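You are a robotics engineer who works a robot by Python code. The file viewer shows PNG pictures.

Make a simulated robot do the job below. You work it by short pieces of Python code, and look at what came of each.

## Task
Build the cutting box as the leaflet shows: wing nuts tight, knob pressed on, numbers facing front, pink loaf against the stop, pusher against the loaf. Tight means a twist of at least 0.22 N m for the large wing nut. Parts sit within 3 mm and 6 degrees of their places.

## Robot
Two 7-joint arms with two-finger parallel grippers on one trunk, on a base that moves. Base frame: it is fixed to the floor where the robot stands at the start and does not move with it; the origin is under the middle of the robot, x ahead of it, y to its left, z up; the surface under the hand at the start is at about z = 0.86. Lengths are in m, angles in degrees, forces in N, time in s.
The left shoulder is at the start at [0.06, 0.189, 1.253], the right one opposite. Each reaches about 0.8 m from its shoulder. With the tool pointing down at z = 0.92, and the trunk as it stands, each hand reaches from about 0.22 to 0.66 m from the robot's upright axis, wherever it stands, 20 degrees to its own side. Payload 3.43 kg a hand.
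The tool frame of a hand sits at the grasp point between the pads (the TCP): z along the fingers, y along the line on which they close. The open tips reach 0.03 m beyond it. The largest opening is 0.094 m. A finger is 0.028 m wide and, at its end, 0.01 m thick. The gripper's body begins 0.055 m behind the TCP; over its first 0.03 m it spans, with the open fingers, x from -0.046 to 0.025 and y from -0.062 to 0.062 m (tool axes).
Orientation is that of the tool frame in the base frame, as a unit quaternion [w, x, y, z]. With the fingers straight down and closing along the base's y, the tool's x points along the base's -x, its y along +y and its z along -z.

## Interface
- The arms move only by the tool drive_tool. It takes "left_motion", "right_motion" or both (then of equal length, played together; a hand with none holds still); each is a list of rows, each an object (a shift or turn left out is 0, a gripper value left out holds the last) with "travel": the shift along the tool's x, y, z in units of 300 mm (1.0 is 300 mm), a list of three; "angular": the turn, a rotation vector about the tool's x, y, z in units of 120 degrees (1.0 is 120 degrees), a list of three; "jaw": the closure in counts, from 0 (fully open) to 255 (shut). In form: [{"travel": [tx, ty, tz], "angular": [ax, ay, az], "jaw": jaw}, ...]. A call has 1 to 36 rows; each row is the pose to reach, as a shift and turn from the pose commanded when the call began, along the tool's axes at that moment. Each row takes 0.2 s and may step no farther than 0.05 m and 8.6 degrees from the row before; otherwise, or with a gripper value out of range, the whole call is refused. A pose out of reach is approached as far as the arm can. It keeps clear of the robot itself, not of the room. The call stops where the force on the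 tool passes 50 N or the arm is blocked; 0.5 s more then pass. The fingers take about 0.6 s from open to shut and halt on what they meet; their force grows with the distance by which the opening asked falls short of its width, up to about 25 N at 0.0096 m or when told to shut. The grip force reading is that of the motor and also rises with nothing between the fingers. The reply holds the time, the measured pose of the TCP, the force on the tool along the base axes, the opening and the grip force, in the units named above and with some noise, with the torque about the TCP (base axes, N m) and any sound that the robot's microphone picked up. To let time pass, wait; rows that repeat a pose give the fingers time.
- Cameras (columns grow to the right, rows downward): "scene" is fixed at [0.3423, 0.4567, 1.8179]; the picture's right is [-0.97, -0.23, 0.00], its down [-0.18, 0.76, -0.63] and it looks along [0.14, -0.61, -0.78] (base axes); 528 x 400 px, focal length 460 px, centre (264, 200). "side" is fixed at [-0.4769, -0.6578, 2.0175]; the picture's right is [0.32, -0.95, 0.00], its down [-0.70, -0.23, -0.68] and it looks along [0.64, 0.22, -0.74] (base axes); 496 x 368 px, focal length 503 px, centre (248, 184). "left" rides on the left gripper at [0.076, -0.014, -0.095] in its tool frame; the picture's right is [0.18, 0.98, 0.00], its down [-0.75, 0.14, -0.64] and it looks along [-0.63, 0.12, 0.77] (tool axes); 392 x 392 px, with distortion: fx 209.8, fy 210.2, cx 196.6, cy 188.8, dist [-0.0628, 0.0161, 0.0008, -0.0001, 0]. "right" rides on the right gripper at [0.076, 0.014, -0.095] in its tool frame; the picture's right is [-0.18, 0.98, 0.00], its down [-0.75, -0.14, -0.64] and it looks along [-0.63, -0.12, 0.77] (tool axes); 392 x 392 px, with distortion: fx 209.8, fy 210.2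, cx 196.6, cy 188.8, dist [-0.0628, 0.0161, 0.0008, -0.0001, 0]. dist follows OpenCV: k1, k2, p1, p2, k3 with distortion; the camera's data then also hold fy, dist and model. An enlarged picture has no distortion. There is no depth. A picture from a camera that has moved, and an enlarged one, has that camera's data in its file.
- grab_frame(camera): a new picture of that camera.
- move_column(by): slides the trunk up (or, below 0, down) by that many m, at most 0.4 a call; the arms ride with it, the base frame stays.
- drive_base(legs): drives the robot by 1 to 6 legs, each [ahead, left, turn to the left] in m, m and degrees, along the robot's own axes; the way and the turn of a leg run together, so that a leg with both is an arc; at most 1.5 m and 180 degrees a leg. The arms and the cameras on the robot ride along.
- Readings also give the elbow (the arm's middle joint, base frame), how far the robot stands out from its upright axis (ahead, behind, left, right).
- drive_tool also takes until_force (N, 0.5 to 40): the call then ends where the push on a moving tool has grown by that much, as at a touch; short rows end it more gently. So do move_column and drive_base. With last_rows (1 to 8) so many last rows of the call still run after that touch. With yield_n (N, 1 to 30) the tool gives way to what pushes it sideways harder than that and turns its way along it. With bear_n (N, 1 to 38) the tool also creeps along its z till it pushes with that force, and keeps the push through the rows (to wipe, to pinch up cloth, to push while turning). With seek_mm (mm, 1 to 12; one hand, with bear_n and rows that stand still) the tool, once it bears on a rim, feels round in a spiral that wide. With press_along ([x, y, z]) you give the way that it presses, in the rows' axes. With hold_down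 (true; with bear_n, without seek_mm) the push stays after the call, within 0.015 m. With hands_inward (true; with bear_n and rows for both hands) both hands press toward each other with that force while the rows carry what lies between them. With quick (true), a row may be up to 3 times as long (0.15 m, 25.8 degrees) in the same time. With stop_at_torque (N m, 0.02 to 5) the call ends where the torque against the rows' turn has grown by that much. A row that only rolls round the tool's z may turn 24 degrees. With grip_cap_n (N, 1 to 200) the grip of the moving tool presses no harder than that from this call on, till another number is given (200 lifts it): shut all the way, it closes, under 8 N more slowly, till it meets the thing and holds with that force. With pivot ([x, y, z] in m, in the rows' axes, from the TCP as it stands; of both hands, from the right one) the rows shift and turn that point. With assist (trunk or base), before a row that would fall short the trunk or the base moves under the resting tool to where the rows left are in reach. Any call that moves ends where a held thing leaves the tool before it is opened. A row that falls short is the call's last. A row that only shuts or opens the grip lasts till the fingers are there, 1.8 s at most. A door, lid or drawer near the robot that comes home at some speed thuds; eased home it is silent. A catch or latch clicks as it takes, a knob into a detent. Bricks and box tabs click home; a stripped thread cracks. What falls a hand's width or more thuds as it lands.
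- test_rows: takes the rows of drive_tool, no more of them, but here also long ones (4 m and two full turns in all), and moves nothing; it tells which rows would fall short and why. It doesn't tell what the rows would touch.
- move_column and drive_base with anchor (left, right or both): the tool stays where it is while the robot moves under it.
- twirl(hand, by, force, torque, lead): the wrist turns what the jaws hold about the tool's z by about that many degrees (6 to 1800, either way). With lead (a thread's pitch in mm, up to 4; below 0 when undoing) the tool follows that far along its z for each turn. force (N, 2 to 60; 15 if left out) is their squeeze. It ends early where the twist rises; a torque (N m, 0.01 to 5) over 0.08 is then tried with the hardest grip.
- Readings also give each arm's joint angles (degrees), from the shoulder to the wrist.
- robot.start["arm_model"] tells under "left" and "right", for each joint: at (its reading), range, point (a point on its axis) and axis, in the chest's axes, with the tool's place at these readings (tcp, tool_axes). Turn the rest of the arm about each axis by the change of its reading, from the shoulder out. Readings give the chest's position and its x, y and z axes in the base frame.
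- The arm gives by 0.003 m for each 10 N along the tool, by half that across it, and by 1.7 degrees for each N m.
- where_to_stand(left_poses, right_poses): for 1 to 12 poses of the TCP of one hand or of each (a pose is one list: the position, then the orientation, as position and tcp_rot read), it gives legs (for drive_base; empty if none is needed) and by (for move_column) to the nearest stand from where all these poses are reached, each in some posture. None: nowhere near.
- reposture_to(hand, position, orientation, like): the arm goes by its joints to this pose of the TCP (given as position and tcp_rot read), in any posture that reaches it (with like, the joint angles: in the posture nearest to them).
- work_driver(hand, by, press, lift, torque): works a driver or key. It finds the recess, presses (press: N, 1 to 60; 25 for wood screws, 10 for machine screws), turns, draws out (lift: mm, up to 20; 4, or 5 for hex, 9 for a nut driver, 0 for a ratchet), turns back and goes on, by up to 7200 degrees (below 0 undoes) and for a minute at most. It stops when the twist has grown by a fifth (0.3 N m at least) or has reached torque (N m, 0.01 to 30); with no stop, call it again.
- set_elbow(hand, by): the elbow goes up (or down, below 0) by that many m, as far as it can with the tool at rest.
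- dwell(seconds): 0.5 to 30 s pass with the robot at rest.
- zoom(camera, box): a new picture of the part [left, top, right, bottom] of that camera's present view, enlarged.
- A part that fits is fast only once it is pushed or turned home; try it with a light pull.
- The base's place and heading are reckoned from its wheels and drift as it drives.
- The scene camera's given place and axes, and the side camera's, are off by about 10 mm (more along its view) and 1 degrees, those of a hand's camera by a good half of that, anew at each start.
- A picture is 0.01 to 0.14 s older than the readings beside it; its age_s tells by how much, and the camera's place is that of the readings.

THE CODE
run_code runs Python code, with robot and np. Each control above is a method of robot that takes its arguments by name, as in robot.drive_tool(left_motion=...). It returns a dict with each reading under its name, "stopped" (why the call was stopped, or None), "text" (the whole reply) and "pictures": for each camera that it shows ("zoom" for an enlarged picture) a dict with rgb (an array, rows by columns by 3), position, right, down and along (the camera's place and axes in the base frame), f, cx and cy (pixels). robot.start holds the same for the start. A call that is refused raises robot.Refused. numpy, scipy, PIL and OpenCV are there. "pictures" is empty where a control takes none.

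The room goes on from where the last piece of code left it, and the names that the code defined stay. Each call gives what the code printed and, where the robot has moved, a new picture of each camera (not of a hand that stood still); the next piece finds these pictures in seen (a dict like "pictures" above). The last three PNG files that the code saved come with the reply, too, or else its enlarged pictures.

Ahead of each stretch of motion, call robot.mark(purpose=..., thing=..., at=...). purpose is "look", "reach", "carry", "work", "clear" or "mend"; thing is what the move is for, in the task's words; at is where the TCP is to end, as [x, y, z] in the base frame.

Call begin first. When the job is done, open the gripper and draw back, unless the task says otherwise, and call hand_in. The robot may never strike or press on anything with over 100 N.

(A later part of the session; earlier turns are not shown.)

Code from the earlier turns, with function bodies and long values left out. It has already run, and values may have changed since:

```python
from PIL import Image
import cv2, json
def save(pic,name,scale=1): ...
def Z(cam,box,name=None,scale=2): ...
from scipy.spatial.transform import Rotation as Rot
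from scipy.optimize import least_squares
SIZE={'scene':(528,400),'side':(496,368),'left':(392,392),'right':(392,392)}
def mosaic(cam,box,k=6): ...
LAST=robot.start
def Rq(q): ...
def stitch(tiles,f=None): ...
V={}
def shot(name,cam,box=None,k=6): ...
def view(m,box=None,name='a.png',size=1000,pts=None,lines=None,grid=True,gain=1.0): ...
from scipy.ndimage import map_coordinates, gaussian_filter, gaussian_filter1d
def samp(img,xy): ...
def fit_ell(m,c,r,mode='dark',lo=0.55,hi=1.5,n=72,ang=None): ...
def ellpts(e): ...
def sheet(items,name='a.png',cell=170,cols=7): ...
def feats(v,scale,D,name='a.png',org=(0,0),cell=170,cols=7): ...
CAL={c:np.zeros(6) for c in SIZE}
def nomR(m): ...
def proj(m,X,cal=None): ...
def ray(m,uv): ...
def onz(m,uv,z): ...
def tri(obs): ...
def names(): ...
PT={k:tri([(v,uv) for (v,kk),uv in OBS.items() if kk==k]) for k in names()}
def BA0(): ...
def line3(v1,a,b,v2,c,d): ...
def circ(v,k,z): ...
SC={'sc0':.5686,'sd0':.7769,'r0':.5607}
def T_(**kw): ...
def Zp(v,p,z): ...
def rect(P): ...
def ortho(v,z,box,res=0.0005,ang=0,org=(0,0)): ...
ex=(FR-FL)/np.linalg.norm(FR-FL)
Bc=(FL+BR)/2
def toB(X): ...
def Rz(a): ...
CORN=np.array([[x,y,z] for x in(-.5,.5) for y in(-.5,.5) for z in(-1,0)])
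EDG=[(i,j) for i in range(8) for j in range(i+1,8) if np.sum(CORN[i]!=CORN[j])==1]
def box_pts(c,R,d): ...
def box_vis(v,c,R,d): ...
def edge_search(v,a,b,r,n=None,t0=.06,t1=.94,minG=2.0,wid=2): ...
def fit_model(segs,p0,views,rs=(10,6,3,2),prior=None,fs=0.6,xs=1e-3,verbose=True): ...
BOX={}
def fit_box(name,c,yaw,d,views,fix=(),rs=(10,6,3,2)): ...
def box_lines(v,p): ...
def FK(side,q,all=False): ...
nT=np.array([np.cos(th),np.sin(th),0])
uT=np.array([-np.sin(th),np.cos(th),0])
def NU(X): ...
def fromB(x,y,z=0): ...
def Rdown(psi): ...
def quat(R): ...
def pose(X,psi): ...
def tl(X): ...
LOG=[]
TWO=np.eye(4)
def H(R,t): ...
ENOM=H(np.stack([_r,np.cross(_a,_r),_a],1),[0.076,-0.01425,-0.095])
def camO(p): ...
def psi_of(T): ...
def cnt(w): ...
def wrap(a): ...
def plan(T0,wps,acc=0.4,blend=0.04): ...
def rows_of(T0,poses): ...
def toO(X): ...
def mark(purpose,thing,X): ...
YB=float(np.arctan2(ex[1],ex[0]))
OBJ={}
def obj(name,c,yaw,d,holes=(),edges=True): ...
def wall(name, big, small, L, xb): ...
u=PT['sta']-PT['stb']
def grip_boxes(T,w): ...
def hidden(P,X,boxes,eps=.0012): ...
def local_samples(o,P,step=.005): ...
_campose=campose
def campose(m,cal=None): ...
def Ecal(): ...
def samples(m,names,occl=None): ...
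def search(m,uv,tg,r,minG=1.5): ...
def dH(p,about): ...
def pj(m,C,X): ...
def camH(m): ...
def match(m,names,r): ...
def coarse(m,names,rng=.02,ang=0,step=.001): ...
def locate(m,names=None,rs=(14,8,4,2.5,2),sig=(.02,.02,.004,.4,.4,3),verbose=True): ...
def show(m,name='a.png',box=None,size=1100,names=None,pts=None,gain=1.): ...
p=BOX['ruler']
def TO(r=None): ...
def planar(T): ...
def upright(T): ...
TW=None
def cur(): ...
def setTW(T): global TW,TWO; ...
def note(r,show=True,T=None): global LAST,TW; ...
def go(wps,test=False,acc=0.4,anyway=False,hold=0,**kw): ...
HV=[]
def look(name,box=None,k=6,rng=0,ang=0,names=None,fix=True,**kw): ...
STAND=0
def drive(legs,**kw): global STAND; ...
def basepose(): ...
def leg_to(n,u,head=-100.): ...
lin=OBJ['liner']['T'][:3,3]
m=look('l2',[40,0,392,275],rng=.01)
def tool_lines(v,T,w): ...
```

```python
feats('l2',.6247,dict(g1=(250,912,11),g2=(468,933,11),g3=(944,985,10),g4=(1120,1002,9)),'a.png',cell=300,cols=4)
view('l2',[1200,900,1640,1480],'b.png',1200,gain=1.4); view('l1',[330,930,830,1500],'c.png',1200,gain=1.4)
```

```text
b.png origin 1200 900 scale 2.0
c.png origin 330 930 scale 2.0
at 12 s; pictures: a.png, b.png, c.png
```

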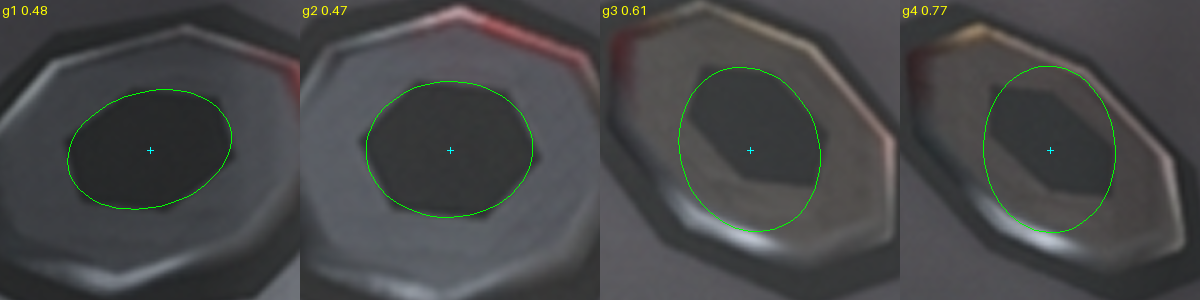

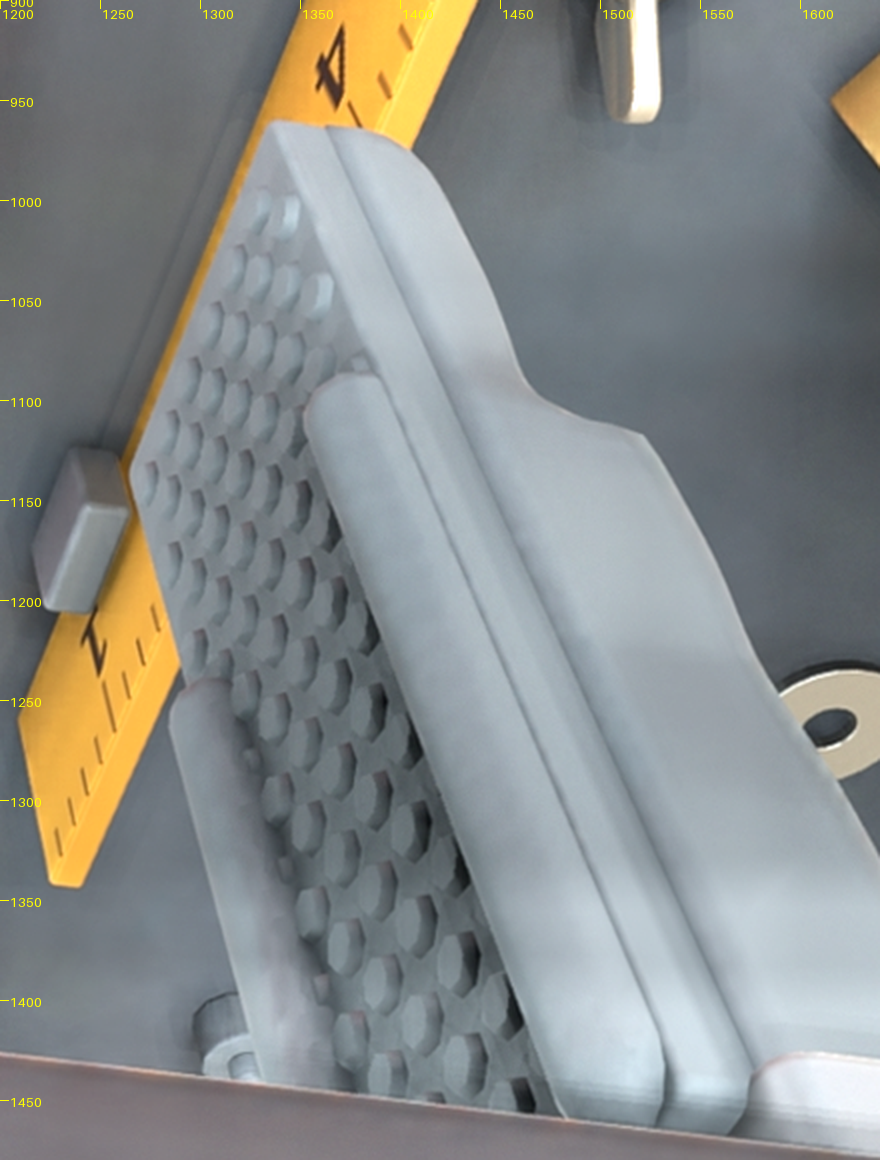

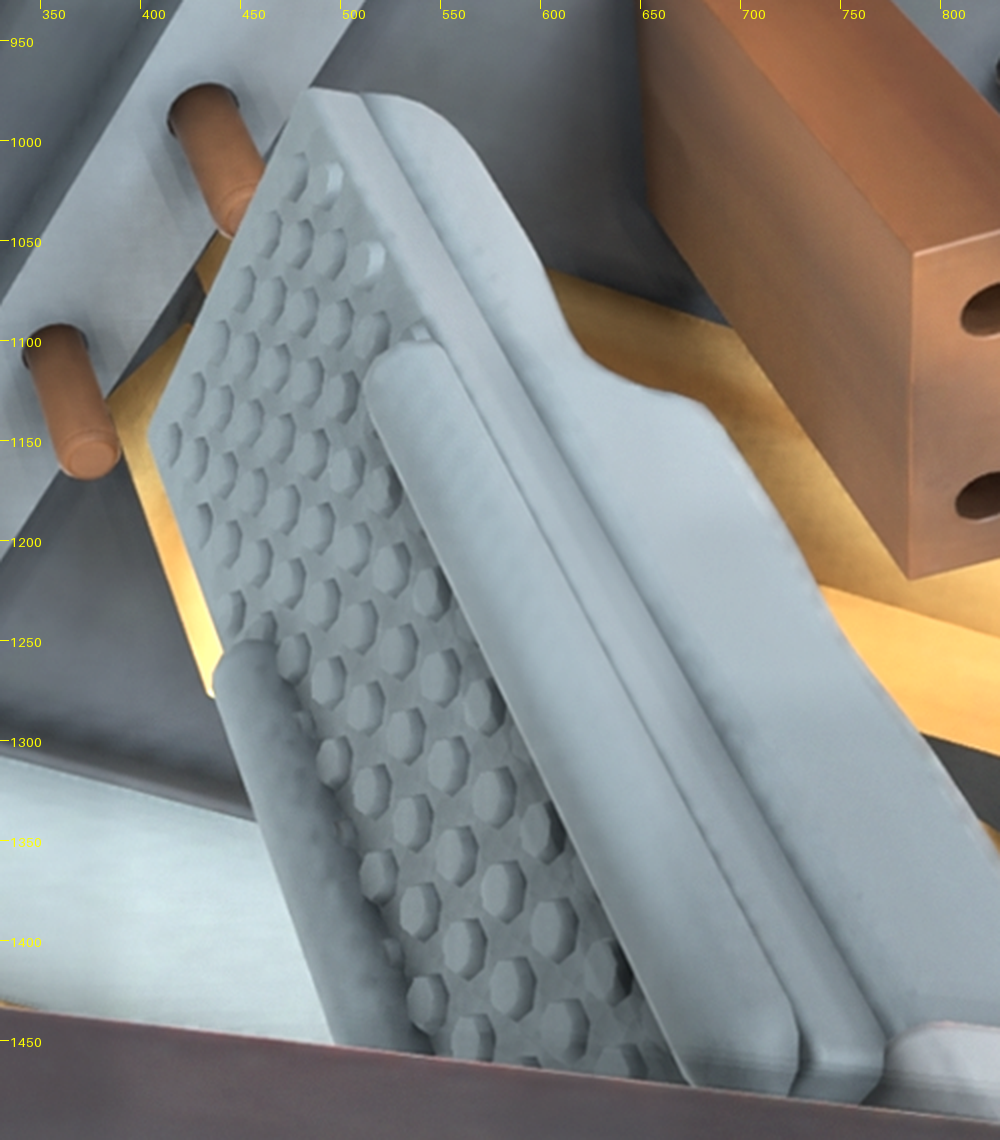

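```python
def dark_centroid(v,c,r):
    m=V[v]; x0,y0=int(c[0]-r),int(c[1]-r); a=cv2.GaussianBlur(m['rgb'][y0:y0+2*r,x0:x0+2*r].astype(np.float32).mean(-1),(0,0),1)
    cc=a[r-3:r+3,r-3:r+3].mean(); ring=np.percentile(a,60); mask=(a<(cc+ring)/2).astype(np.uint8); n,lab=cv2.connectedComponents(mask); k=lab[r,r]; ys,xs=np.nonzero(lab==k)
    return np.array([x0+xs.mean()+.5,y0+ys.mean()+.5]),len(xs)
G={}
for k,c in dict(g1=(250,912),g2=(468,933),g3=(944,984),g4=(1121,1001)).items(): G[k],n=dark_centroid('l2',np.array(c)/.6247,26); print(k,G[k],n)
def cray(v,uv): m=V[v]; return np.r_[(np.array(uv)-[m['cx'],m['cy']])/m['f'],1]
FP={'near':((271,122),(308,89)),'far':((130,471),(148,433)),'ribN':((350,374),(410,340)),'ribF':((205,679),(250,639)),'ribLow':((662,1058),(796,1035)),'step':((642,434),(706,408))}
def tri_tool(E,a,b,va='l2',vb='l1',s=1):
    A=np.zeros((3,3)); B=np.zeros(3)
    for v,uv in((va,a),(vb,b)):
        d=E[:3,:3]@cray(v,uv); d/=np.linalg.norm(d); M=np.eye(3)-np.outer(d,d); A+=M; B+=M@(E[:3,3]-[0,s*V[v]['w']/2,0])
    return np.linalg.solve(A,B)*1000
E=Ecal()
for k,(a,b) in FP.items(): print(k,tri_tool(E,np.array(a)/2+(1200,900),np.array(b)/2+(330,930)).round(2))
print('-y near',tri_tool(E,(741,862),np.array((850,205))/.9715,vb='l0',s=-1))
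for k in G:
    d=E[:3,:3]@cray('l2',G[k]); print(k,(E[:3,3]+d*(0.023-E[0,3])/d[0])*1000)
for v,pts in(('l2',[(330,1331),(1820,1501)]),):
    for p in pts: d=E[:3,:3]@cray(v,p); print('body edge',(E[:3,3]+d*(0.023-E[0,3])/d[0])*1000)
for v in HV: print(v,(V[v]['C']@np.linalg.inv(E))[2,:3])
Image.new('RGB',(8,8)).save('a.png')
```

```text
g1 [ 400.9242 1455.2832] 844
g2 [ 750.1475 1492.2076] 766
g3 [1512.9599 1572.8542] 624
g4 [1795.9202 1602.8842] 583
near [13.13  0.08 31.3 ]
far [-14.22   0.34  32.17]
ribN [11.3   0.1   7.65]
ribF [-9.26 -1.22  5.64]
ribLow [ 12.45   0.78 -39.93]
step [14.35 12.95  0.99]
-y near [13.0007 -0.5992 31.487 ]
g1 [ 23.     -39.0846 -61.2293]
g2 [ 23.     -21.1263 -61.1367]
g3 [ 23.      22.4606 -60.9116]
g4 [ 23.      40.3638 -60.8272]
body edge [ 23.     -45.6436 -53.4704]
body edge [ 23.      46.3857 -52.7365]
l1 [ 0.0041  0.0065 -1.    ]
l2 [ 0.0039  0.0072 -1.    ]
at 12 s; pictures: a.png
```

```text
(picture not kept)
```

```python
EC=Ecal()
P,g=edge_search('l2',np.array((330,1331.)),np.array((1820,1501.)),8,n=80); BE=P
def fitE(views):
    E0=EC.copy()
    def res(x):
        E=dH(x[:6],E0[:3,3])@E0; y1,y2,zs,zb,a,b=x[6:]; r=[]
        def pr(v,X): return pj(V[v],E,np.atleast_2d(X))
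        for k,y in dict(g1=-y1,g2=-y2,g3=y2,g4=y1).items(): r+=list((pr('l2',[.023,y,zs])[0]-G[k])/.5)
        A,B=pr('l2',[[.023,-.04,zb],[.023,.04,zb]]); u=(B-A)/np.linalg.norm(B-A); e=(BE-A)@[-u[1],u[0]]; r+=list(np.tanh(e)/1.5)
        for v,o,i in(('l2',(1200,900),0),('l1',(330,930),1)):
            w=V[v]['w']/2+b
            r+=list((pr(v,[a,w,.03])[0]-(np.array(FP['near'][i])/2+o))/1.5)+list((pr(v,[-a,w,.03])[0]-(np.array(FP['far'][i])/2+o))/1.5)
        r+=list((pr('l2',[a,-.0351-b,.03])[0]-(741,862))/1.5)+list((pr('l0',[a,-.04705-b,.03])[0]-np.array((850,205))/.9715)/1.5)
        for v in views: r+=list((V[v]['C']@np.linalg.inv(E))[2,:2]/np.radians(.1))
        r+=[(a-.0137)/.0004,b/.0005]; r+=list(x[:3]/.005)
        return np.array(r)
    s=least_squares(res,[0]*6+[.04,.022,-.061,-.053,.0137,0],x_scale=1e-3); x=s.x
    print(x[:3]*1000,np.degrees(x[3:6]),x[6:]*1000,'cost',s.cost,'sd',np.sqrt(np.diag(np.linalg.inv(s.jac.T@s.jac)))[:3]*1000); return dH(x[:6],E0[:3,3])@E0
EC=fitE(['l1','l2'])
def Ecal(): return EC
for v in HV:
    T=V[v]['C']@np.linalg.inv(EC); print(v,T[:3,3],psi_of(T),np.degrees(T[:2,2]),V[v]['TO'][:3,3])
setTW(V['l2']['C']@np.linalg.inv(EC))
# liner thickness from the side views
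T=OBJ['liner']['T']
for v in('sd2','sd0'):
    for t in(.003,.004,.005,.006):
        a,b=proj(v,np.array([[-.12,-.0285,-t],[-.06,-.0285,-t]])@T[:3,:3].T+T[:3,3]); P,g=edge_search(v,a,b,2.5); u=(b-a)/np.linalg.norm(b-a); print(v,t,len(P),np.median((P-a)@[-u[1],u[0]]) if len(P) else None,np.median(g) if len(P) else None)
view('sd2',[30,380,230,560],'a.png',1000,lines=tool_lines('sd2',cur(),.0702)+box_lines('sd2',np.r_[T[:3,3],np.arctan2(T[1,0],T[0,0]),.27,.057,.004]))
view('sd2',[180,330,420,570],'b.png',1000,lines=tool_lines('sd2',cur(),.0702))
```

```text
[-0.9977 -0.9046 -0.4462] [-0.4145  0.2546 -0.1621] [ 39.2211  21.5205 -61.9168 -53.8836  13.2907   0.0136] cost 8.457557396291612 sd [0.5538 0.236  0.9806]
l1 [ 0.0772 -0.4455  1.1115] 79.89820197904801 [-0.0462 -0.0086] [ 0.0651 -0.4456  1.1116]
l2 [ 0.2702 -0.3575  0.9928] 70.93583817081507 [-0.0151 -0.0302] [ 0.2593 -0.3625  0.993 ]
sd2 0.003 11 2.249999999999988 33.55569
sd2 0.004 14 1.2499999999999765 33.19288
sd2 0.005 14 0.2500000000000214 33.652657
sd2 0.006 14 -0.7499999999999907 34.049362
sd0 0.003 6 2.2499999999999565 31.515137
sd0 0.004 14 1.2499999999999312 30.17839
sd0 0.005 14 0.25000000000003114 30.070232
sd0 0.006 14 -0.49999999999996547 30.157188
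a.png origin 30 380 scale 5.0
b.png origin 180 330 scale 4.0
at 12 s; pictures: a.png, b.png
```

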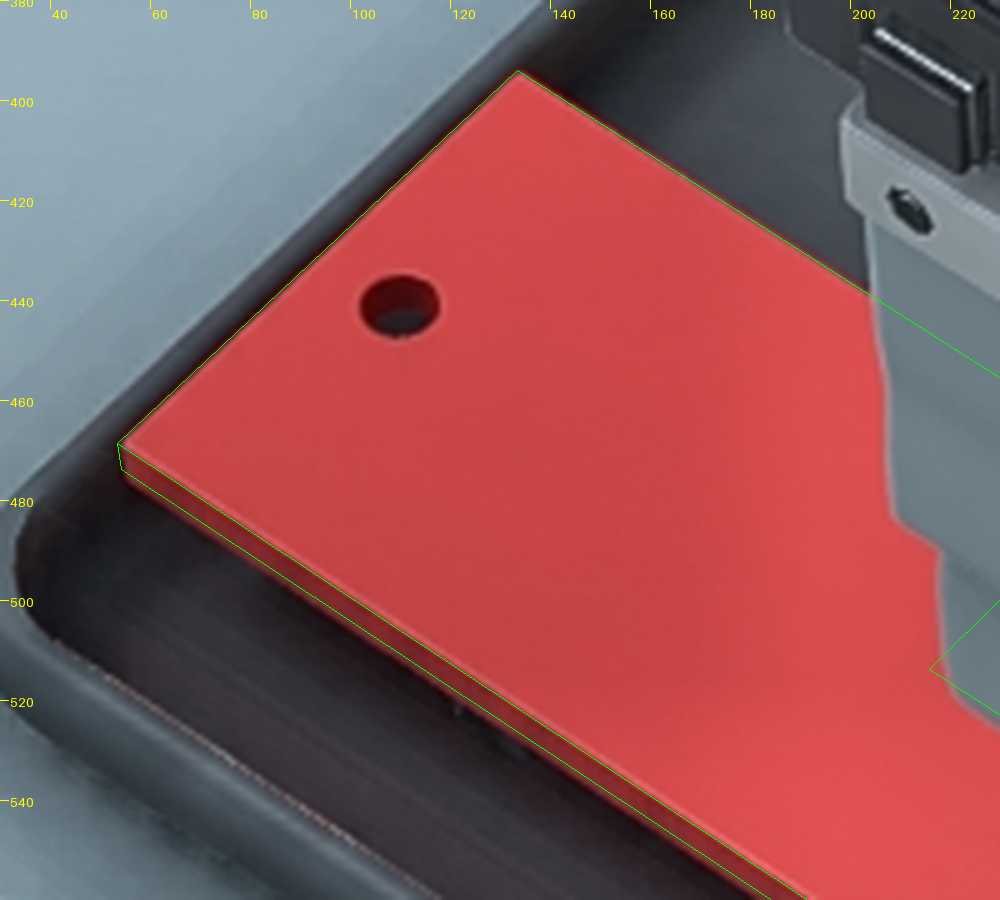

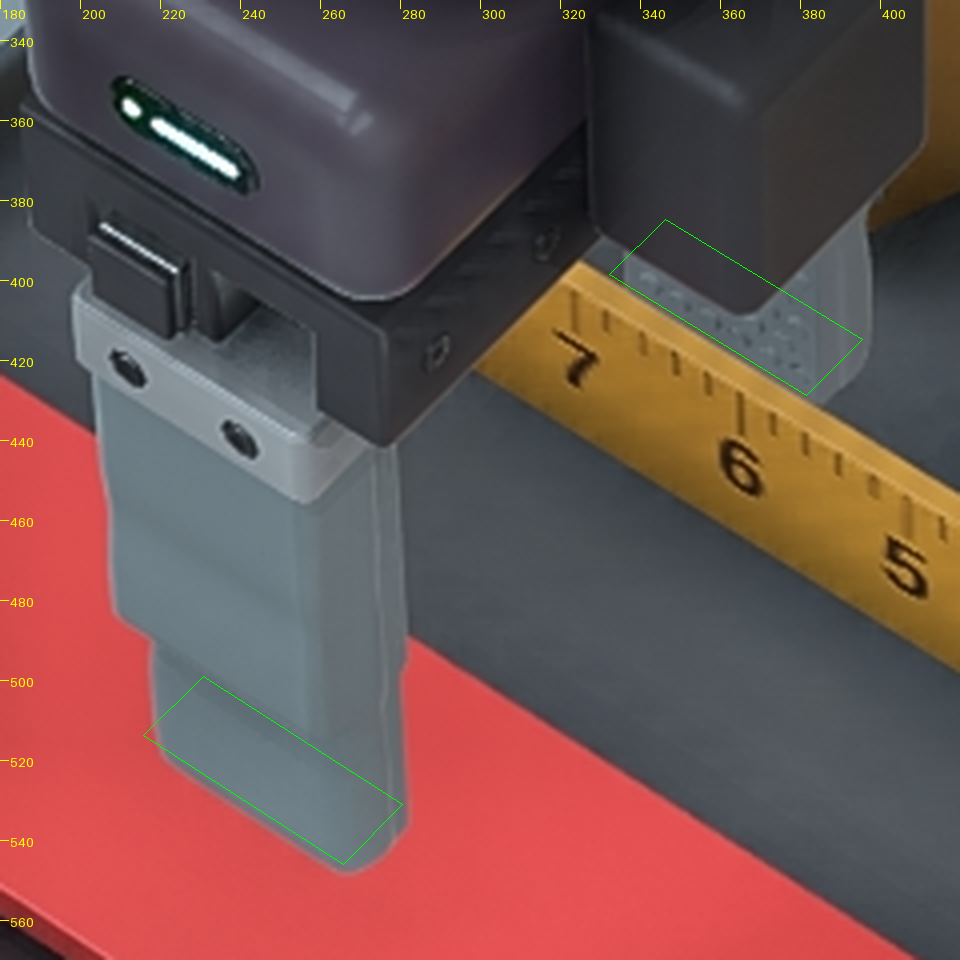

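```python
def fitE(views):
    E0=EC.copy()
    def res(x):
        E=dH(x[:6],E0[:3,3])@E0; y1,y2,zs,zb,a,b,xs=x[6:]; r=[]
        def pr(v,X): return pj(V[v],E,np.atleast_2d(X))
        for k,y in dict(g1=-y1,g2=-y2,g3=y2,g4=y1).items(): r+=list((pr('l2',[xs,y,zs])[0]-G[k])/.5)
        A,B=pr('l2',[[.023,-.04,zb],[.023,.04,zb]]); u=(B-A)/np.linalg.norm(B-A); e=(BE-A)@[-u[1],u[0]]; r+=list(np.tanh(e)/1.5)
        for v,o,i in(('l2',(1200,900),0),('l1',(330,930),1)):
            w=V[v]['w']/2+b
            r+=list((pr(v,[a,w,.03])[0]-(np.array(FP['near'][i])/2+o))/1.5)+list((pr(v,[-a,w,.03])[0]-(np.array(FP['far'][i])/2+o))/1.5)
        r+=list((pr('l2',[a,-.0351-b,.03])[0]-(741,862))/1.5)+list((pr('l0',[a,-.04705-b,.03])[0]-np.array((850,205))/.9715)/1.5)
        T=V['l2']['C']@np.linalg.inv(E)
        for X,uv,s in(([-a,.0351+b,.03],(813,403),.7),([a,.0351+b,.03],(625,284),.7),([-xs,-y1,zs],(438,352),.7),([-xs,-y2,zs],(545,241),.7)):
            r+=list((proj('sd2',T[:3,:3]@X+T[:3,3])-(np.array(uv)/4+(180,330)))/s)
        for v in views: r+=list((V[v]['C']@np.linalg.inv(E))[2,:2]/np.radians(.1))
        r+=[(a-.0137)/.0004,b/.0005]; r+=list(x[:3]/.005)
        return np.array(r)
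    s=least_squares(res,[0]*6+[.04,.022,-.061,-.053,.0137,0,.023],x_scale=1e-3); x=s.x
    print(x[:3]*1000,np.degrees(x[3:6]),x[6:]*1000,'cost',s.cost,'sd',np.sqrt(np.diag(np.linalg.inv(s.jac.T@s.jac)))[:3]*1000,s.fun[-32:].round(1)); return dH(x[:6],E0[:3,3])@E0
EC=fitE(['l1','l2']); print(EC)
for v in HV:
    T=V[v]['C']@np.linalg.inv(EC); print(v,T[:3,3],psi_of(T),np.degrees(T[:2,2]),V[v]['TO'][:3,3])
setTW(V['l2']['C']@np.linalg.inv(EC))
view('sd2',[180,330,420,570],'b.png',1000,lines=tool_lines('sd2',cur(),.0702))
```

```text
Traceback (most recent call last):
  File "code32", line 21, in <module>
    EC=fitE(['l1','l2']); print(EC)
  File "code32", line 20, in fitE
    print(x[:3]*1000,np.degrees(x[3:6]),x[6:]*1000,'cost',s.cost,'sd',np.sqrt(np.diag(np.linalg.inv(s.jac.T@s.jac)))[:3]*1000,s.fun[-32:].round(1)); return dH(x[:6],E0[:3,3])@E0
                                                                                      ~~~~~~~~~~~~~^^^^^^^^^^^^^^^
numpy.linalg.LinAlgError: Singular matrix
at 12 s; pictures: none, as the robot has not moved
```

```python
def fitE(views):
    E0=EC.copy()
    def res(x):
        E=dH(x[:6],E0[:3,3])@E0; y1,y2,zs,zb,a,b,xs=x[6:]; r=[]
        def pr(v,X): return pj(V[v],E,np.atleast_2d(X))
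        for k,y in dict(g1=-y1,g2=-y2,g3=y2,g4=y1).items(): r+=list((pr('l2',[xs,y,zs])[0]-G[k])/.5)
        A,B=pr('l2',[[.023,-.04,zb],[.023,.04,zb]]); u=(B-A)/np.linalg.norm(B-A); e=(BE-A)@[-u[1],u[0]]; r+=list(np.arcsinh(e)/1.5)
        for v,o,i in(('l2',(1200,900),0),('l1',(330,930),1)):
            w=V[v]['w']/2+b
            r+=list((pr(v,[a,w,.03])[0]-(np.array(FP['near'][i])/2+o))/1.5)+list((pr(v,[-a,w,.03])[0]-(np.array(FP['far'][i])/2+o))/1.5)
        r+=list((pr('l2',[a,-.0351-b,.03])[0]-(741,862))/1.5)+list((pr('l0',[a,-.04705-b,.03])[0]-np.array((850,205))/.9715)/1.5)
        T=V['l2']['C']@np.linalg.inv(E)
        for X,uv,s in(([-a,.0351+b,.03],(813,403),.7),([a,.0351+b,.03],(625,284),.7),([-xs,-y1,zs],(438,352),.7),([-xs,-y2,zs],(545,241),.7)):
            r+=list((proj('sd2',T[:3,:3]@X+T[:3,3])-(np.array(uv)/4+(180,330)))/s)
        for v in views: r+=list((V[v]['C']@np.linalg.inv(E))[2,:2]/np.radians(.1))
        r+=[(a-.0137)/.0004,b/.0005]; r+=list(x[:3]/.005)
        return np.array(r)
    s=least_squares(res,[0]*6+[.0392,.0215,-.0619,-.05388,.0133,0,.023],x_scale=1e-3); x=s.x
    print(x[:3]*1000,np.degrees(x[3:6]),x[6:]*1000,'cost',s.cost,'sd',np.sqrt(np.diag(np.linalg.pinv(s.jac.T@s.jac)))[:3]*1000,s.fun[-32:].round(1)); return dH(x[:6],E0[:3,3])@E0
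EC=fitE(['l1','l2']); print(EC)
for v in HV:
    T=V[v]['C']@np.linalg.inv(EC); print(v,T[:3,3],psi_of(T),np.degrees(T[:2,2]),V[v]['TO'][:3,3])
setTW(V['l2']['C']@np.linalg.inv(EC))
view('sd2',[180,330,420,570],'b.png',1000,lines=tool_lines('sd2',cur(),.0702))
```

```text
[ 1.3672  0.2414 -1.5905] [ 0.0941 -0.1034  0.1064] [ 39.1183  21.4582 -63.6624 -54.4245  13.5056   0.5468  24.3765] cost 18.44091921619329 sd [0.13   0.1264 0.257 ] [-0.1  0.1  0.  -0.1 -0.3  0.1  0.6 -0.7 -0.2  0.   0.2 -0.4  0.3 -0.3  0.4  0.5  0.3 -0.5  1.  -1.  -0.8 -0.1  0.1  0.9  0.5  0.7  0.9 -0.5  1.1  0.3  0.
 -0.3]
[[ 0.1786 -0.7534 -0.6328  0.0799]
 [ 0.9839  0.1341  0.118  -0.0185]
 [-0.004  -0.6437  0.7653 -0.1043]
 [ 0.      0.      0.      1.    ]]
l1 [ 0.0771 -0.4466  1.1098] 80.0046556569267 [0.0645 0.0768] [ 0.0651 -0.4456  1.1116]
l2 [ 0.2699 -0.3586  0.9911] 71.04236314811816 [0.1076 0.0369] [ 0.2593 -0.3625  0.993 ]
b.png origin 180 330 scale 4.0
at 12 s; pictures: b.png
```

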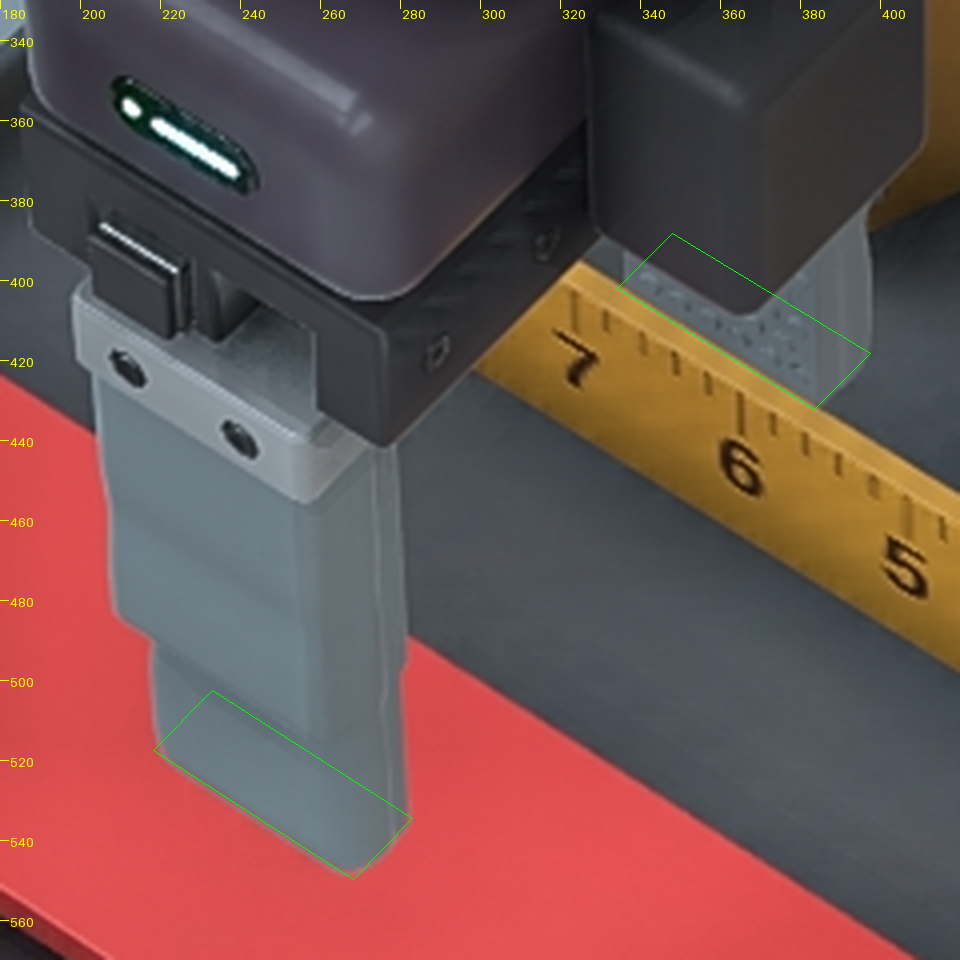

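```python
def WP(n,u,z): return n*nT+u*uT+np.array([0,0,z])
def jaw(w,n=1,**kw):
    return note(robot.drive_tool(left_motion=[{'jaw':cnt(w)}]*n,**kw),T=cur())
lin=OBJ['liner']['T'][:3,3]; psL=psi_of(OBJ['liner']['T'])+180
g=lin+[0,0,.030-.0052]
mark('reach','red liner',g)
go([dict(p=g+[0,0,.015],psi=psL,w=.066,b=.01),dict(p=g,psi=psL,v=.25)])
jaw(0)
m=look('l3',[60,0,392,262],names=['ruler','pusher','S2','stop','liner'],fix=False); show('l3','a.png',size=1300)
```

```text
t 13.6 stop: None | W [ 0.27   -0.3584  0.9055] psi 70.84 read-W mm [-0.4  0.1 -1.3] -0.21 tilt [ 0.16 -0.03] 
   F [-0.5, -0.1, 0.7] M [0.01, 0.0, 0.01] w 0.0661 g 0.0 | J [20.3, 30.5, 48.5, 111.9, 0.5, -11.0, -30.2] chest z 1.2509
t 14.6 stop: None | W [ 0.27   -0.3584  0.9055] psi 70.84 read-W mm [-0.9  1.   0.4] -0.21 tilt [ 0.16 -0.03] 
   F [-0.4, 0.4, 0.4] M [-0.01, -0.02, -0.03] w 0.0563 g 25.3 | J [20.2, 30.4, 48.4, 112.0, 0.6, -10.8, -30.2] chest z 1.2509
  locate l3 n 158 med 0.46 in 0.74 shift mm [ 0.62 -0.89  0.49] deg [ 0.19  0.22 -0.19] sd mm [0.22 0.3  0.14] {'ruler': (64, 0.25), 'pusher': (13, 0.24), 'S2': (45, 0.51), 'liner': (36, 1.04)}
  tool [ 0.2699 -0.3589  0.9058] psi 70.65 tilt [-0.22  0.19] | vs expected mm [-0.05 -0.51  0.26] -0.19
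a.png origin 0 0 scale 0.6135
at 15 s; pictures: scene, left, side, a.png
```

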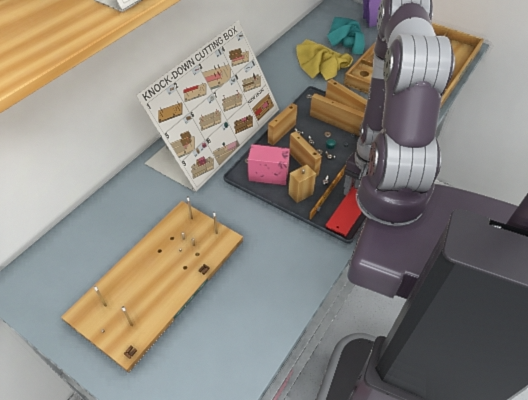

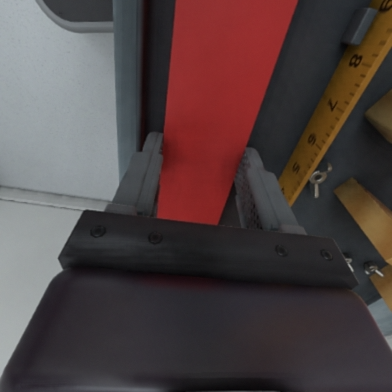

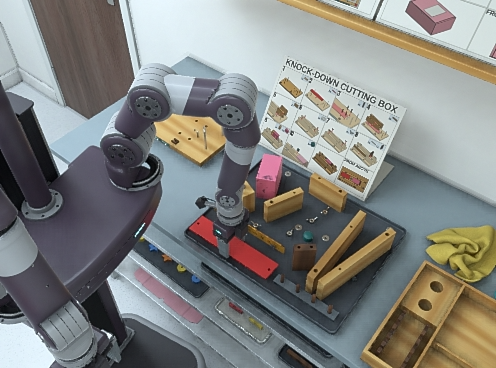

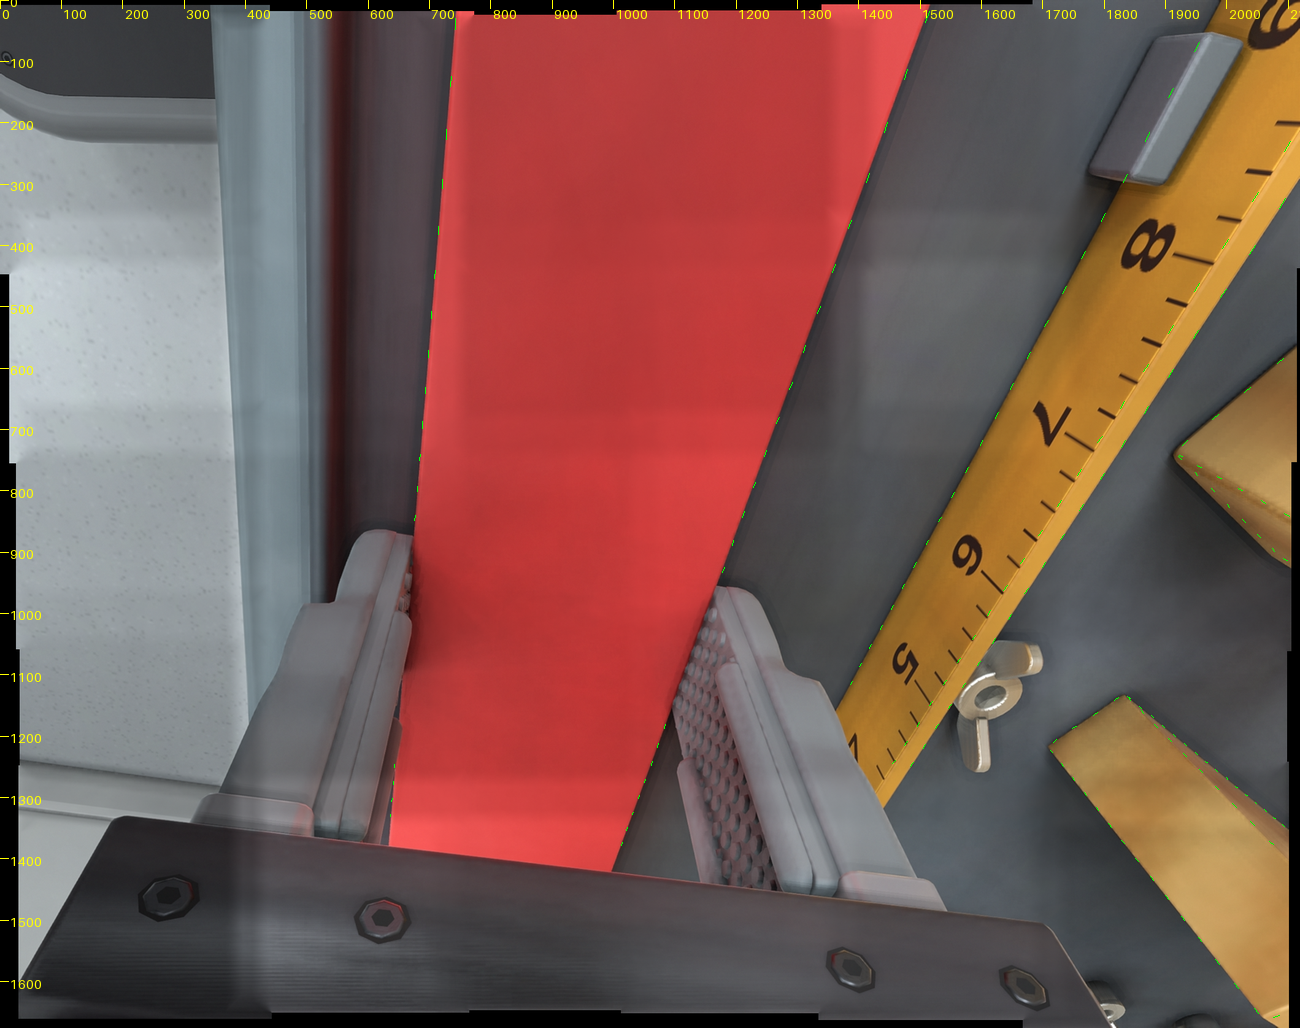

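```python
OBJ['board']['cyl']=[(x,y,.004,.072,.006) for x in(-.125,.17) for y in(-.0405,.0405)]+[(.111,y,.004,.021,.007) for y in(-.016,.016)]
TB=OBJ['board']['T']; PSB=np.degrees(YB)
def BW(x,y,z=0): return TB[:3,:3]@np.array([x,y,z])/1000+TB[:3,3]
def WB(X): return (np.array(X)-TB[:3,3])@TB[:3,:3]*1000
HELD=None
def hold(name): 
    global HELD,INH
    HELD=name; INH=np.linalg.inv(cur())@OBJ[name]['T']; OBJ[name]['skip']=True; print('in hand',INH[:3,3]*1000)
def ride():
    if HELD: OBJ[HELD]['T']=cur()@INH
def release():
    global HELD
    ride(); OBJ[HELD]['skip']=False; HELD=None
hold('liner')
t=BW(-45,0,30+14)
mark('carry','red liner',BW(-45,0,30))
p0=cur()[:3,3]
go([dict(p=p0+[0,0,.12],b=.06,v=.8),dict(p=WP(.53,-.07,1.03),psi=PSB+180,b=.12),dict(p=BW(-45,0,150),psi=PSB+180,b=.03),dict(p=t,psi=PSB+180,v=.6)]); ride()
```

```text
in hand [ 0.   0.  24.8]
t 19.9 stop: None | W [0.7161 0.0389 0.9257] psi 69.10 read-W mm [ 0.6 -0.3 -0.9] 0.13 tilt [0.03 0.16] 
   F [0.4, 1.2, -1.2] M [0.01, -0.01, -0.01] w 0.0563 g 25.2 | J [119.4, 66.8, 11.2, 59.9, -0.1, 41.9, -130.2] chest z 1.2497
at 20 s; pictures: scene, left, side
```

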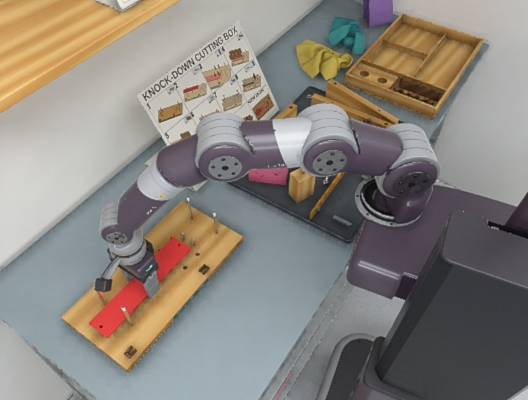

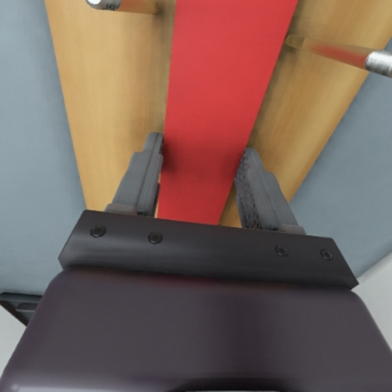

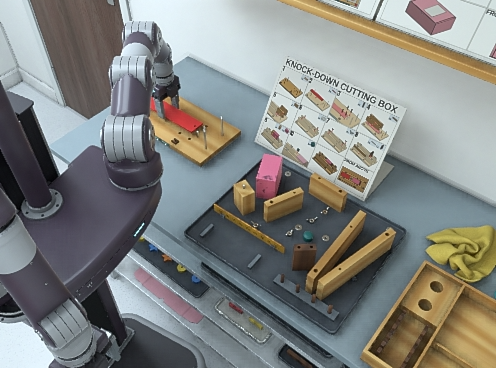

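```python
def fixed(name,cam,X,half=None,box=None,k=6):
    """enlarged picture of a fixed camera round the points X"""
    W,Hh=SIZE[cam]
    if box is None:
        ref=V['sc0f' if cam=='scene' else 'sd0f']; f0=robot.start['pictures'][cam]
        uv=(proj(ref,np.atleast_2d(X))-[ref['cx'],ref['cy']])/ref['f']*f0['f']+[f0['cx'],f0['cy']]
        h=half or 12; lo=uv.min(0)-h; hi=uv.max(0)+h; c=(lo+hi)/2; s=np.maximum((hi-lo)/2,[W/k/2,Hh/k/2]); lo=np.clip(c-s,0,None); hi=np.minimum(c+s,[W,Hh]); box=[*lo,*hi]
    m=shot(name,cam,box,k); m['tool']=cur(); m['w']=LAST['left_grip_width']; return m
def fit_obj(name,views,rs=(8,5,3,2),sig=(.005,.005,.005,1,1,2),verbose=True):
    o=OBJ[name]; T0=o['T'].copy(); ab=T0[:3,3]; p=np.zeros(6); sg=np.r_[sig[:3],np.radians(sig[3:])]
    for r in rs:
        D=[]
        for v in views:
            m=V[v]; rr=r*(2 if m['cam']=='left' and r>3 else 1)
            for k,X,Xw,q,nr,Wt in match(m,[name],rr):
                if len(X): D.append((m,camH(m),X,q,nr,Wt*(.6 if m['cam']=='left' else 1)))
        fs=max(.5,r/5)
        def err(p):
            T=dH(p,ab)@T0; return [((pj(m,C,X@T[:3,:3].T+T[:3,3])-q)*nr).sum(1) for m,C,X,q,nr,Wt in D]
        def res(p):
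            return np.r_[np.concatenate([np.sign(e)*fs*np.sqrt(np.log1p((e/fs)**2))*d[5] for e,d in zip(err(p),D)]),p/sg]
        s=least_squares(res,p,x_scale=1e-3); p=s.x; o['T']=dH(p,ab)@T0
    cov=np.linalg.pinv(s.jac.T@s.jac)
    if verbose: print('  fit',name,'shift mm',(p[:3]*1000).round(2),'deg',np.degrees(p[3:]).round(2),'sd',(np.sqrt(np.diag(cov))[:3]*1000).round(2),[(d[0]['name'],len(e),round(float(np.median(np.abs(e))),2)) for e,d in zip(err(p),D)])
    return o['T']
def inB(name,pts):
    T=OBJ[name]['T']; return np.array([WB(T[:3,:3]@np.array(p)/1000+T[:3,3]) for p in pts]).round(2)
OBJ['liner']['d'][0]=.2696
CB=[BW(x,y,z) for x in(-200,200) for y in(-100,100) for z in(0,90)]
fixed('sc4','scene',CB,4); fixed('sd4','side',CB,4)
fit_obj('liner',['sc4','sd4']); print(inB('liner',[(-125,0,-5),(125,0,-5)]))
fit_obj('board',['sc4','sd4'],rs=(3,2)); OBJ['board']['T']=TB.copy()
m=look('l4',[30,0,392,245],names=['board'],fix=False)
show('sc4','a.png',size=1400); show('sd4','b.png',size=1200); show('l4','c.png',size=1200)
```

```text
fit liner shift mm [ 0.95 -2.07  0.23] deg [-0.07  0.11  0.16] sd [0.13 0.11 0.27] [('sc4', 181, 0.23), ('sd4', 127, 0.24)]
[[-168.39    1.26   14.19]
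 [  81.61    1.98   14.66]]
  fit board shift mm [ 0.05 -0.04  0.05] deg [ 0.01 -0.05  0.03] sd [0.04 0.04 0.09] [('sc4', 492, 0.24), ('sd4', 366, 0.24)]
  locate l4 n 96 med 0.23 in 0.93 shift mm [ 1.49 -1.28 -0.72] deg [0.11 0.4  0.04] sd mm [0.42 0.15 0.09] {'board': (96, 0.23)}
  tool [0.7169 0.0378 0.9249] psi 69.14 tilt [-0.4   0.11] | vs expected mm [ 0.83 -1.08 -0.8 ] 0.04
a.png origin 0 0 scale 1.1382
b.png origin 0 0 scale 1.4563
c.png origin 0 0 scale 0.5217
at 20 s; pictures: a.png, b.png, c.png
```

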